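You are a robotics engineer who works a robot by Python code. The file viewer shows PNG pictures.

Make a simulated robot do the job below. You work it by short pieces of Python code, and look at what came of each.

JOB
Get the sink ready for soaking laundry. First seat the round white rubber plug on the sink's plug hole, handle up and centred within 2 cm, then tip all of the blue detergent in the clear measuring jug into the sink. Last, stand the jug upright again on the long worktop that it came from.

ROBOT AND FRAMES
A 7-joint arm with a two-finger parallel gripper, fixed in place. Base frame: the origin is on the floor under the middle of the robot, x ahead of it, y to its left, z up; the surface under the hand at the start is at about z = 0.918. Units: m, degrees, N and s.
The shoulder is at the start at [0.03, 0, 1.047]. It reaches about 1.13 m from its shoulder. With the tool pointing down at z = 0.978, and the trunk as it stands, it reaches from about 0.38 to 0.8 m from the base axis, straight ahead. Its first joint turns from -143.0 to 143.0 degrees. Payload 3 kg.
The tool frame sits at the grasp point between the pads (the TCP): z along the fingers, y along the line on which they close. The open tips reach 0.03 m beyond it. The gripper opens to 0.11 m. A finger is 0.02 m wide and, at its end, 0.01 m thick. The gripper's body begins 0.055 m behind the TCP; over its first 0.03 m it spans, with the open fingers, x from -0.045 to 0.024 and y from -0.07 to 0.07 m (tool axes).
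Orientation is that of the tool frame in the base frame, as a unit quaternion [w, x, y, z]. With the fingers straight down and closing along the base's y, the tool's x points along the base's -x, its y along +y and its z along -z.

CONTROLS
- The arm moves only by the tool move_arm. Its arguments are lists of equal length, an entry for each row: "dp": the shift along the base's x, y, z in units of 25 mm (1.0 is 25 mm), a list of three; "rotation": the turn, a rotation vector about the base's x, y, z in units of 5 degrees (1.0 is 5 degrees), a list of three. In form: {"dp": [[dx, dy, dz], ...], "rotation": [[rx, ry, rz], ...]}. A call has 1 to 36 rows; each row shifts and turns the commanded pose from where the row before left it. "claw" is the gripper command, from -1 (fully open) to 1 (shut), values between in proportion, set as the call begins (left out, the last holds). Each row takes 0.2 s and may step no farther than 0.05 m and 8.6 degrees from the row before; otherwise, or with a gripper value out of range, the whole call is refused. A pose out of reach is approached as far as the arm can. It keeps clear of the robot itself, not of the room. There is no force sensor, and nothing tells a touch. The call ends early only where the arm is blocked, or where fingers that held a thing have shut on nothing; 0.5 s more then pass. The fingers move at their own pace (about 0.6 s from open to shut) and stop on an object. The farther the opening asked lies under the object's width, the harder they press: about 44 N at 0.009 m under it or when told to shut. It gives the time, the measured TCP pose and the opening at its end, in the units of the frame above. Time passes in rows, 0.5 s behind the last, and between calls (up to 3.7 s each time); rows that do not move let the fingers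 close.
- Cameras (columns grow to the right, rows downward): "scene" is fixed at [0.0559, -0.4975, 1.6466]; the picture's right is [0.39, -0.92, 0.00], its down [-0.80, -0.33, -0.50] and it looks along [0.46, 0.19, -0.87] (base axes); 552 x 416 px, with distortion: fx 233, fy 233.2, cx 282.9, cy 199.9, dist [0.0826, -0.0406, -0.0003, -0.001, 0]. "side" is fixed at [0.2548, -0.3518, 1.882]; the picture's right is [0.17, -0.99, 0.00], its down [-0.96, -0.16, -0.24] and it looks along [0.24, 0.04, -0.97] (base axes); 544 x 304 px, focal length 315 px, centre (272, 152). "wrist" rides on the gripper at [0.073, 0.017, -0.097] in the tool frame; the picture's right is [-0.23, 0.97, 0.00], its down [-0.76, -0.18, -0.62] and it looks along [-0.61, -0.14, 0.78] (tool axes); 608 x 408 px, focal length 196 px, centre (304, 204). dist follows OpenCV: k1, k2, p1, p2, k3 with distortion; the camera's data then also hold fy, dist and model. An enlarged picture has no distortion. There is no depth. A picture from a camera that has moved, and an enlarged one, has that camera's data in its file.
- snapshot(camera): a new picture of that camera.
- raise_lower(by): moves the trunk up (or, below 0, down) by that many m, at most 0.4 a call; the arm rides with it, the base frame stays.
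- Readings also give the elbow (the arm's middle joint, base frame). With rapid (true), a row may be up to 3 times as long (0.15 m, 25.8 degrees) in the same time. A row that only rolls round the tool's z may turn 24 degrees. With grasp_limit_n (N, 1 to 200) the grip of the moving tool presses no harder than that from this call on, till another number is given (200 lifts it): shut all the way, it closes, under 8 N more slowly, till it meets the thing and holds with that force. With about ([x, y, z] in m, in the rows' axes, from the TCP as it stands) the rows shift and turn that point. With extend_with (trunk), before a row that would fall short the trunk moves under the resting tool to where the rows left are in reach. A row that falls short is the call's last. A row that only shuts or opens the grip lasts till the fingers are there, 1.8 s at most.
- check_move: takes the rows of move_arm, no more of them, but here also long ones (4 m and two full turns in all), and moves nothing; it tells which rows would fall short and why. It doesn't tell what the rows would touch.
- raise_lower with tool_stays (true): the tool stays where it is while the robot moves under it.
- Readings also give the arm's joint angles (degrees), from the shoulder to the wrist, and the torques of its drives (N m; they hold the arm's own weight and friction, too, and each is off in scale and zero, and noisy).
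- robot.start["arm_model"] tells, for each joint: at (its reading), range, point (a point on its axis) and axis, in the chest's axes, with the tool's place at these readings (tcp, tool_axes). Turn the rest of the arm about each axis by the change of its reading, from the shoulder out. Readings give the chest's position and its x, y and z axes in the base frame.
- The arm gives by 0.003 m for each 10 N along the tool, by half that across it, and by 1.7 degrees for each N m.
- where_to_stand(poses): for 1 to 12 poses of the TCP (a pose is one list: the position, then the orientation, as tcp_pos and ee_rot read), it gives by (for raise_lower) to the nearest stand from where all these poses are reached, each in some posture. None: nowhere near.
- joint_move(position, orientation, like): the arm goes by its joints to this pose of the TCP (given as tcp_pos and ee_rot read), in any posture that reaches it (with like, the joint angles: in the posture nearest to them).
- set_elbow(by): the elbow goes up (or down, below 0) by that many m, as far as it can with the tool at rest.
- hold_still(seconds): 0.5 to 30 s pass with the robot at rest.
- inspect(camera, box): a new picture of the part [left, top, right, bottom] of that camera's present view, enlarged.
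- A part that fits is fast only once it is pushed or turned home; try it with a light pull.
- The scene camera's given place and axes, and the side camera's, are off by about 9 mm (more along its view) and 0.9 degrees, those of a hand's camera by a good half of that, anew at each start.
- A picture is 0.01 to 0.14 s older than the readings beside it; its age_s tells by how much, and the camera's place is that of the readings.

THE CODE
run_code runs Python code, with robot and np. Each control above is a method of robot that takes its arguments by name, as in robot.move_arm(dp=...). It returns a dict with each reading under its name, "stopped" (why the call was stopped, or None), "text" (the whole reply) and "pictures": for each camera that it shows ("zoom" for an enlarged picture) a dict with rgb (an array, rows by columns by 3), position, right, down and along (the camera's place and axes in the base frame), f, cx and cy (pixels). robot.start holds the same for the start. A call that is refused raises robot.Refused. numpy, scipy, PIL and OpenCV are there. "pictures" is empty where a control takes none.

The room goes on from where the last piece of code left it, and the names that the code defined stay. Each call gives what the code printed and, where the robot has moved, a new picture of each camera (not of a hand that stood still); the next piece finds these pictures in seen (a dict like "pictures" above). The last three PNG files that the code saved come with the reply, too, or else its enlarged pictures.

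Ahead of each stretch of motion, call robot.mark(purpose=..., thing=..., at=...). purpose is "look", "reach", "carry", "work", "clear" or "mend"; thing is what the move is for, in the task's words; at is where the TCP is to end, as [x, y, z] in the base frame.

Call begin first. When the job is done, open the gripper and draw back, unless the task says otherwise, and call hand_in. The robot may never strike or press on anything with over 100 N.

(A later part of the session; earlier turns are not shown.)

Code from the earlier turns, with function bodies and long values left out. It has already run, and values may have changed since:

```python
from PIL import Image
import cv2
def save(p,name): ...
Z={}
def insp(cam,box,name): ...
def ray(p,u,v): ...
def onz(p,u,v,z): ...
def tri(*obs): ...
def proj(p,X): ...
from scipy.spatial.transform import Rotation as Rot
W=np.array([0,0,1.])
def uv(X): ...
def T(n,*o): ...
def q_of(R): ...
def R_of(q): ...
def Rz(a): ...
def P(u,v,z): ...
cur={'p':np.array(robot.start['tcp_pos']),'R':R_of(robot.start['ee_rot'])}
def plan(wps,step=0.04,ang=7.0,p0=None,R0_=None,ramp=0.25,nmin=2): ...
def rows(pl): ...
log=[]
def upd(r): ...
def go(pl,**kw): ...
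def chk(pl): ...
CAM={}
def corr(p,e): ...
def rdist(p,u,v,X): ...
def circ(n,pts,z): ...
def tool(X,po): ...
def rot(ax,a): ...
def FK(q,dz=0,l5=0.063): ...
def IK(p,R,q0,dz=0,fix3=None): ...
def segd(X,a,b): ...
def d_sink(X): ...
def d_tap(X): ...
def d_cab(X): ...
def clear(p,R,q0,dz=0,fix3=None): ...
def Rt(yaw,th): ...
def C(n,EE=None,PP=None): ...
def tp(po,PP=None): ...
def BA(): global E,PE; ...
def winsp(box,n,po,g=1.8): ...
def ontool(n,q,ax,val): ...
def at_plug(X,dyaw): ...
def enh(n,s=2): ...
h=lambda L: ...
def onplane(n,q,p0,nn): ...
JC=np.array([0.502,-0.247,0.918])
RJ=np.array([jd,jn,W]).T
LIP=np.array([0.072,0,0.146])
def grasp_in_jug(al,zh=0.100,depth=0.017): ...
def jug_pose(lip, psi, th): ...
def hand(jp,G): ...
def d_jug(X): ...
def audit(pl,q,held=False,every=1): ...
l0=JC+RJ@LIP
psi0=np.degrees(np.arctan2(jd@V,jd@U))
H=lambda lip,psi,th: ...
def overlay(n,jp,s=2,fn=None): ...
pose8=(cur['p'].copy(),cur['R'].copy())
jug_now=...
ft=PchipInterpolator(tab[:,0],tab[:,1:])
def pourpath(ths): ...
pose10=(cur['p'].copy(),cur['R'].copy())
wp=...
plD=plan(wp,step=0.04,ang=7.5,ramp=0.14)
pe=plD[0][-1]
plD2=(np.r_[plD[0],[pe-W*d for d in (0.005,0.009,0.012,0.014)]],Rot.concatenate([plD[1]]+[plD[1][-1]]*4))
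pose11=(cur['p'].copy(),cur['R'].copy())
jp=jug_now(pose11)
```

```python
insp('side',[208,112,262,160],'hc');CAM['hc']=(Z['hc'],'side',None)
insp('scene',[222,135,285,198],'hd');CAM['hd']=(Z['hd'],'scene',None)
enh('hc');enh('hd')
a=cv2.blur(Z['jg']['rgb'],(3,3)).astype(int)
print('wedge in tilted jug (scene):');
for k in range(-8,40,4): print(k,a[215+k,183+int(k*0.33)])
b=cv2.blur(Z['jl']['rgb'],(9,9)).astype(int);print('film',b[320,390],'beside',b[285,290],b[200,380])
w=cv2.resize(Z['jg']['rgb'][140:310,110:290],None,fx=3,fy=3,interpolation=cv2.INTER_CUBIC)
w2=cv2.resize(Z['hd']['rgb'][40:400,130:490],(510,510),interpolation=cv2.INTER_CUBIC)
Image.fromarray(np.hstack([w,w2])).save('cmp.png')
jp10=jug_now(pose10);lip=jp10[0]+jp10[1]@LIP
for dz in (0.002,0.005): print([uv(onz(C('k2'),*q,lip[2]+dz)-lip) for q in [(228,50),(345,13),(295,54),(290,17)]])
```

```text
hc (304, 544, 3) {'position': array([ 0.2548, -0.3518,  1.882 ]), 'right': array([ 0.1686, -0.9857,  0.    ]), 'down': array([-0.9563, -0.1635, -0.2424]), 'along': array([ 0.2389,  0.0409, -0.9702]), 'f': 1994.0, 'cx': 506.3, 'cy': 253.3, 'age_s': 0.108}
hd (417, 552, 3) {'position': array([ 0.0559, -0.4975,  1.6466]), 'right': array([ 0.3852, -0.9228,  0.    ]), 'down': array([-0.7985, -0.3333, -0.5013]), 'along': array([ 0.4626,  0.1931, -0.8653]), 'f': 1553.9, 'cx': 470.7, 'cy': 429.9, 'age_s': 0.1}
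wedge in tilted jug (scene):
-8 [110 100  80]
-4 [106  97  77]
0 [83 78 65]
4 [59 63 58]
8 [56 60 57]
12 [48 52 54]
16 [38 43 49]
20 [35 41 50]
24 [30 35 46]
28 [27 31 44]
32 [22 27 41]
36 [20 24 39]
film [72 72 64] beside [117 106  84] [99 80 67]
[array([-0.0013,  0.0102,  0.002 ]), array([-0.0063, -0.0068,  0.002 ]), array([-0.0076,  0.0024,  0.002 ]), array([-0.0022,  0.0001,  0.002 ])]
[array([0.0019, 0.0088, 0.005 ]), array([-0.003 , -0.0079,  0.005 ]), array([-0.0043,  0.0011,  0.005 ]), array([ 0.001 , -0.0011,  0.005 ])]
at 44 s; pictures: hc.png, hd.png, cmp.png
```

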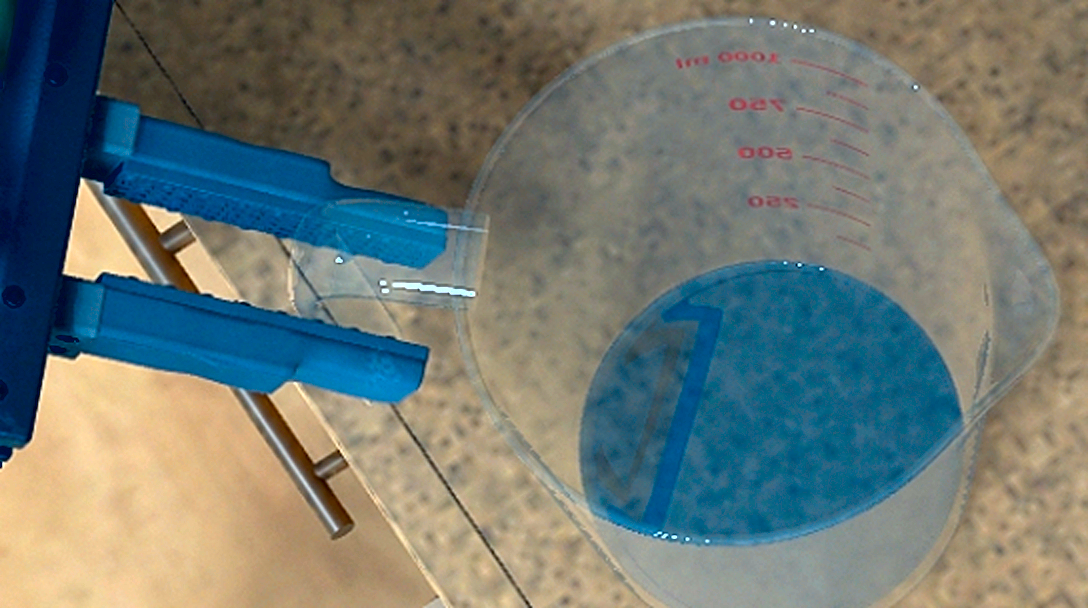

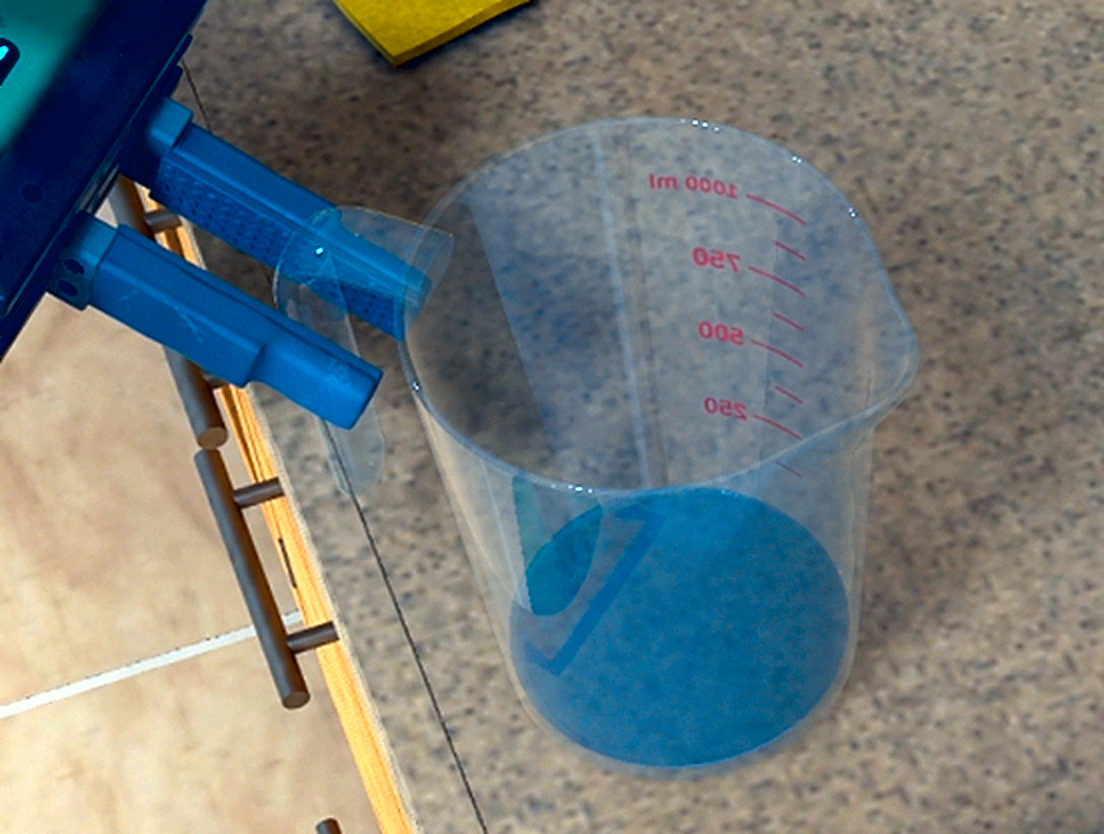

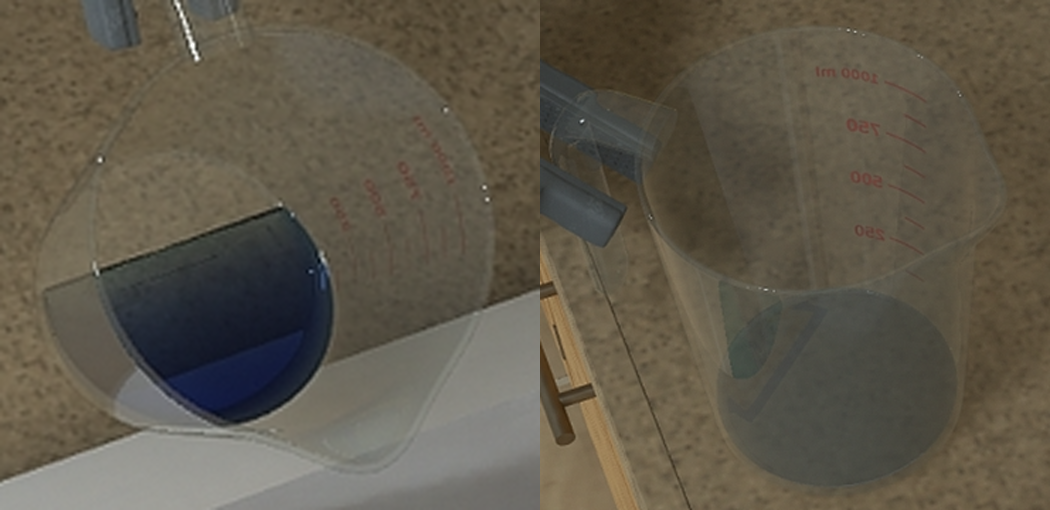

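```python
back=cur['p']-0.13*cur['R'][:,2]+W*0.03
robot.mark(purpose='clear',thing='clear measuring jug',at=back.tolist())
upd(robot.move_arm(dp=[[0,0,0]],rotation=[[0,0,0]],claw=-0.1))
go(plan([(cur['p']-0.05*cur['R'][:,2],cur['R']),(back,cur['R'])],step=0.035),claw=-1)
insp('side',[290,190,400,255],'fa')
insp('scene',[210,125,300,205],'fb')
insp('side',[335,207,385,242],'fc')
```

```text
t: 45.0
tcp_pos: [0.4929, -0.1447, 1.0218]
ee_rot: [0.368, 0.613, -0.58, 0.392]
width: 0.0602
joint angles: [2.8, 15.0, -29.9, 28.1, -20.3, 15.7, -40.8]
joint torques: [-1.16, -20.42, 1.31, 3.78, -1.21, 0.94, -0.02]
elbow: [0.3701, 0.1764, 1.3077]
joints allow a turn about the tool's z of: [220.0, -150.0]
trunk travel left (down, up): [-0.425, 0.065]
chest position: [0.0007, -0.0005, 1.13]
chest axes: [[1.0, 0.0, -0.0006], [0.0, 1.0, -0.0001], [0.0006, 0.0001, 1.0]]
uv [-0.2462  0.4509  1.0218]
t: 46.7
tcp_pos: [0.486, -0.0281, 1.105]
ee_rot: [0.368, 0.613, -0.58, 0.39]
width: 0.1098
joint angles: [-12.1, 12.3, -24.2, 26.5, -17.8, 22.1, -48.0]
joint torques: [-1.09, -20.96, 0.73, 0.47, -2.02, 0.62, 0.08]
elbow: [0.3172, 0.2386, 1.385]
joints allow a turn about the tool's z of: [230.0, -140.0]
trunk travel left (down, up): [-0.425, 0.065]
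chest position: [0.0007, -0.0005, 1.13]
chest axes: [[1.0, 0.0, -0.0006], [0.0, 1.0, 0.0], [0.0006, 0.0, 1.0]]
uv [-0.3238  0.3635  1.105 ]
fa (304, 544, 3) {'position': array([ 0.2548, -0.3518,  1.882 ]), 'right': array([ 0.1686, -0.9857,  0.    ]), 'down': array([-0.9563, -0.1635, -0.2424]), 'along': array([ 0.2389,  0.0409, -0.9702]), 'f': 1472.5, 'cx': -69.4, 'cy': -177.7, 'age_s': 0.076}
fb (417, 552, 3) {'position': array([ 0.0559, -0.4975,  1.6466]), 'right': array([ 0.3852, -0.9228,  0.    ]), 'down': array([-0.7985, -0.3333, -0.5013]), 'along': array([ 0.4626,  0.1931, -0.8653]), 'f': 1226.9, 'cx': 421.2, 'cy': 390.5, 'age_s': 0.068}
fc (304, 544, 3) {'position': array([ 0.2548, -0.3518,  1.882 ]), 'right': array([ 0.1686, -0.9857,  0.    ]), 'down': array([-0.9563, -0.1635, -0.2424]), 'along': array([ 0.2389,  0.0409, -0.9702]), 'f': 2734.6, 'cx': -492.3, 'cy': -477.7, 'age_s': 0.076}
at 47 s; pictures: scene, wrist, side, fa.png, fb.png, fc.png
```

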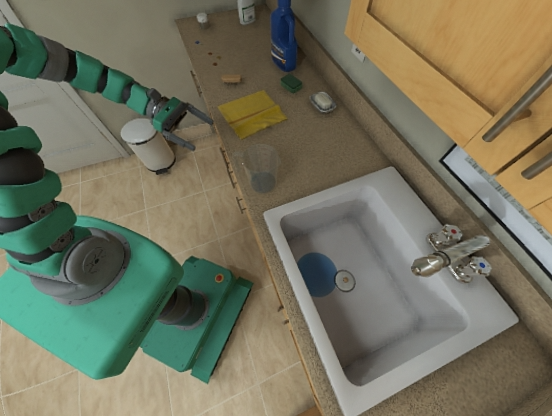

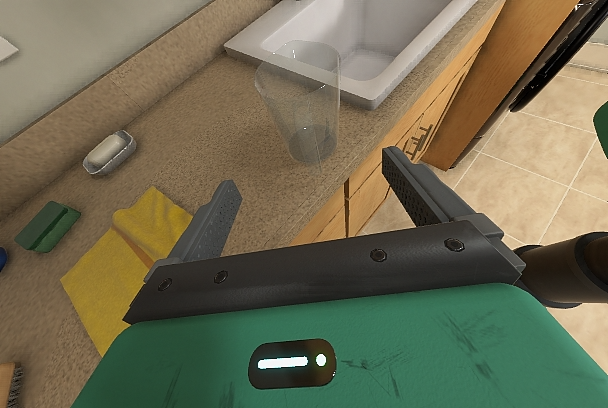

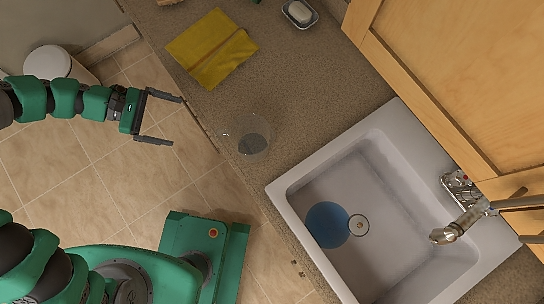

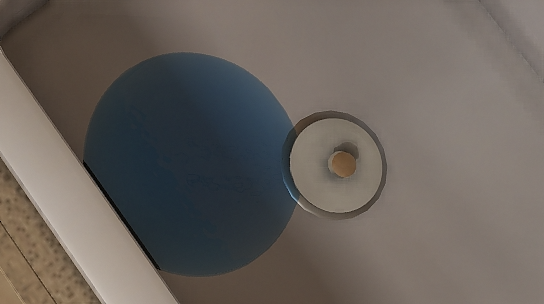

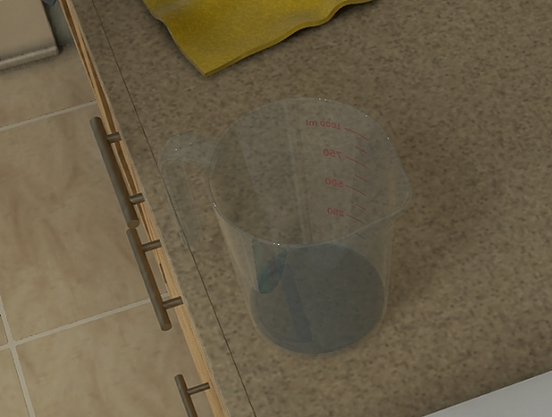

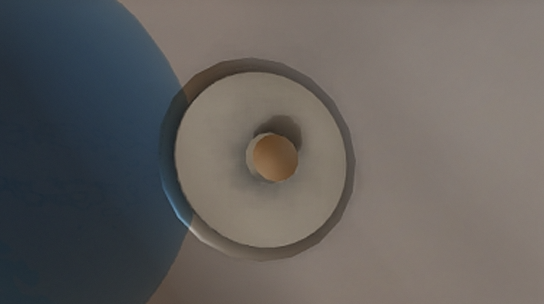

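Request:
hand_in()

```text
Handed in.
```

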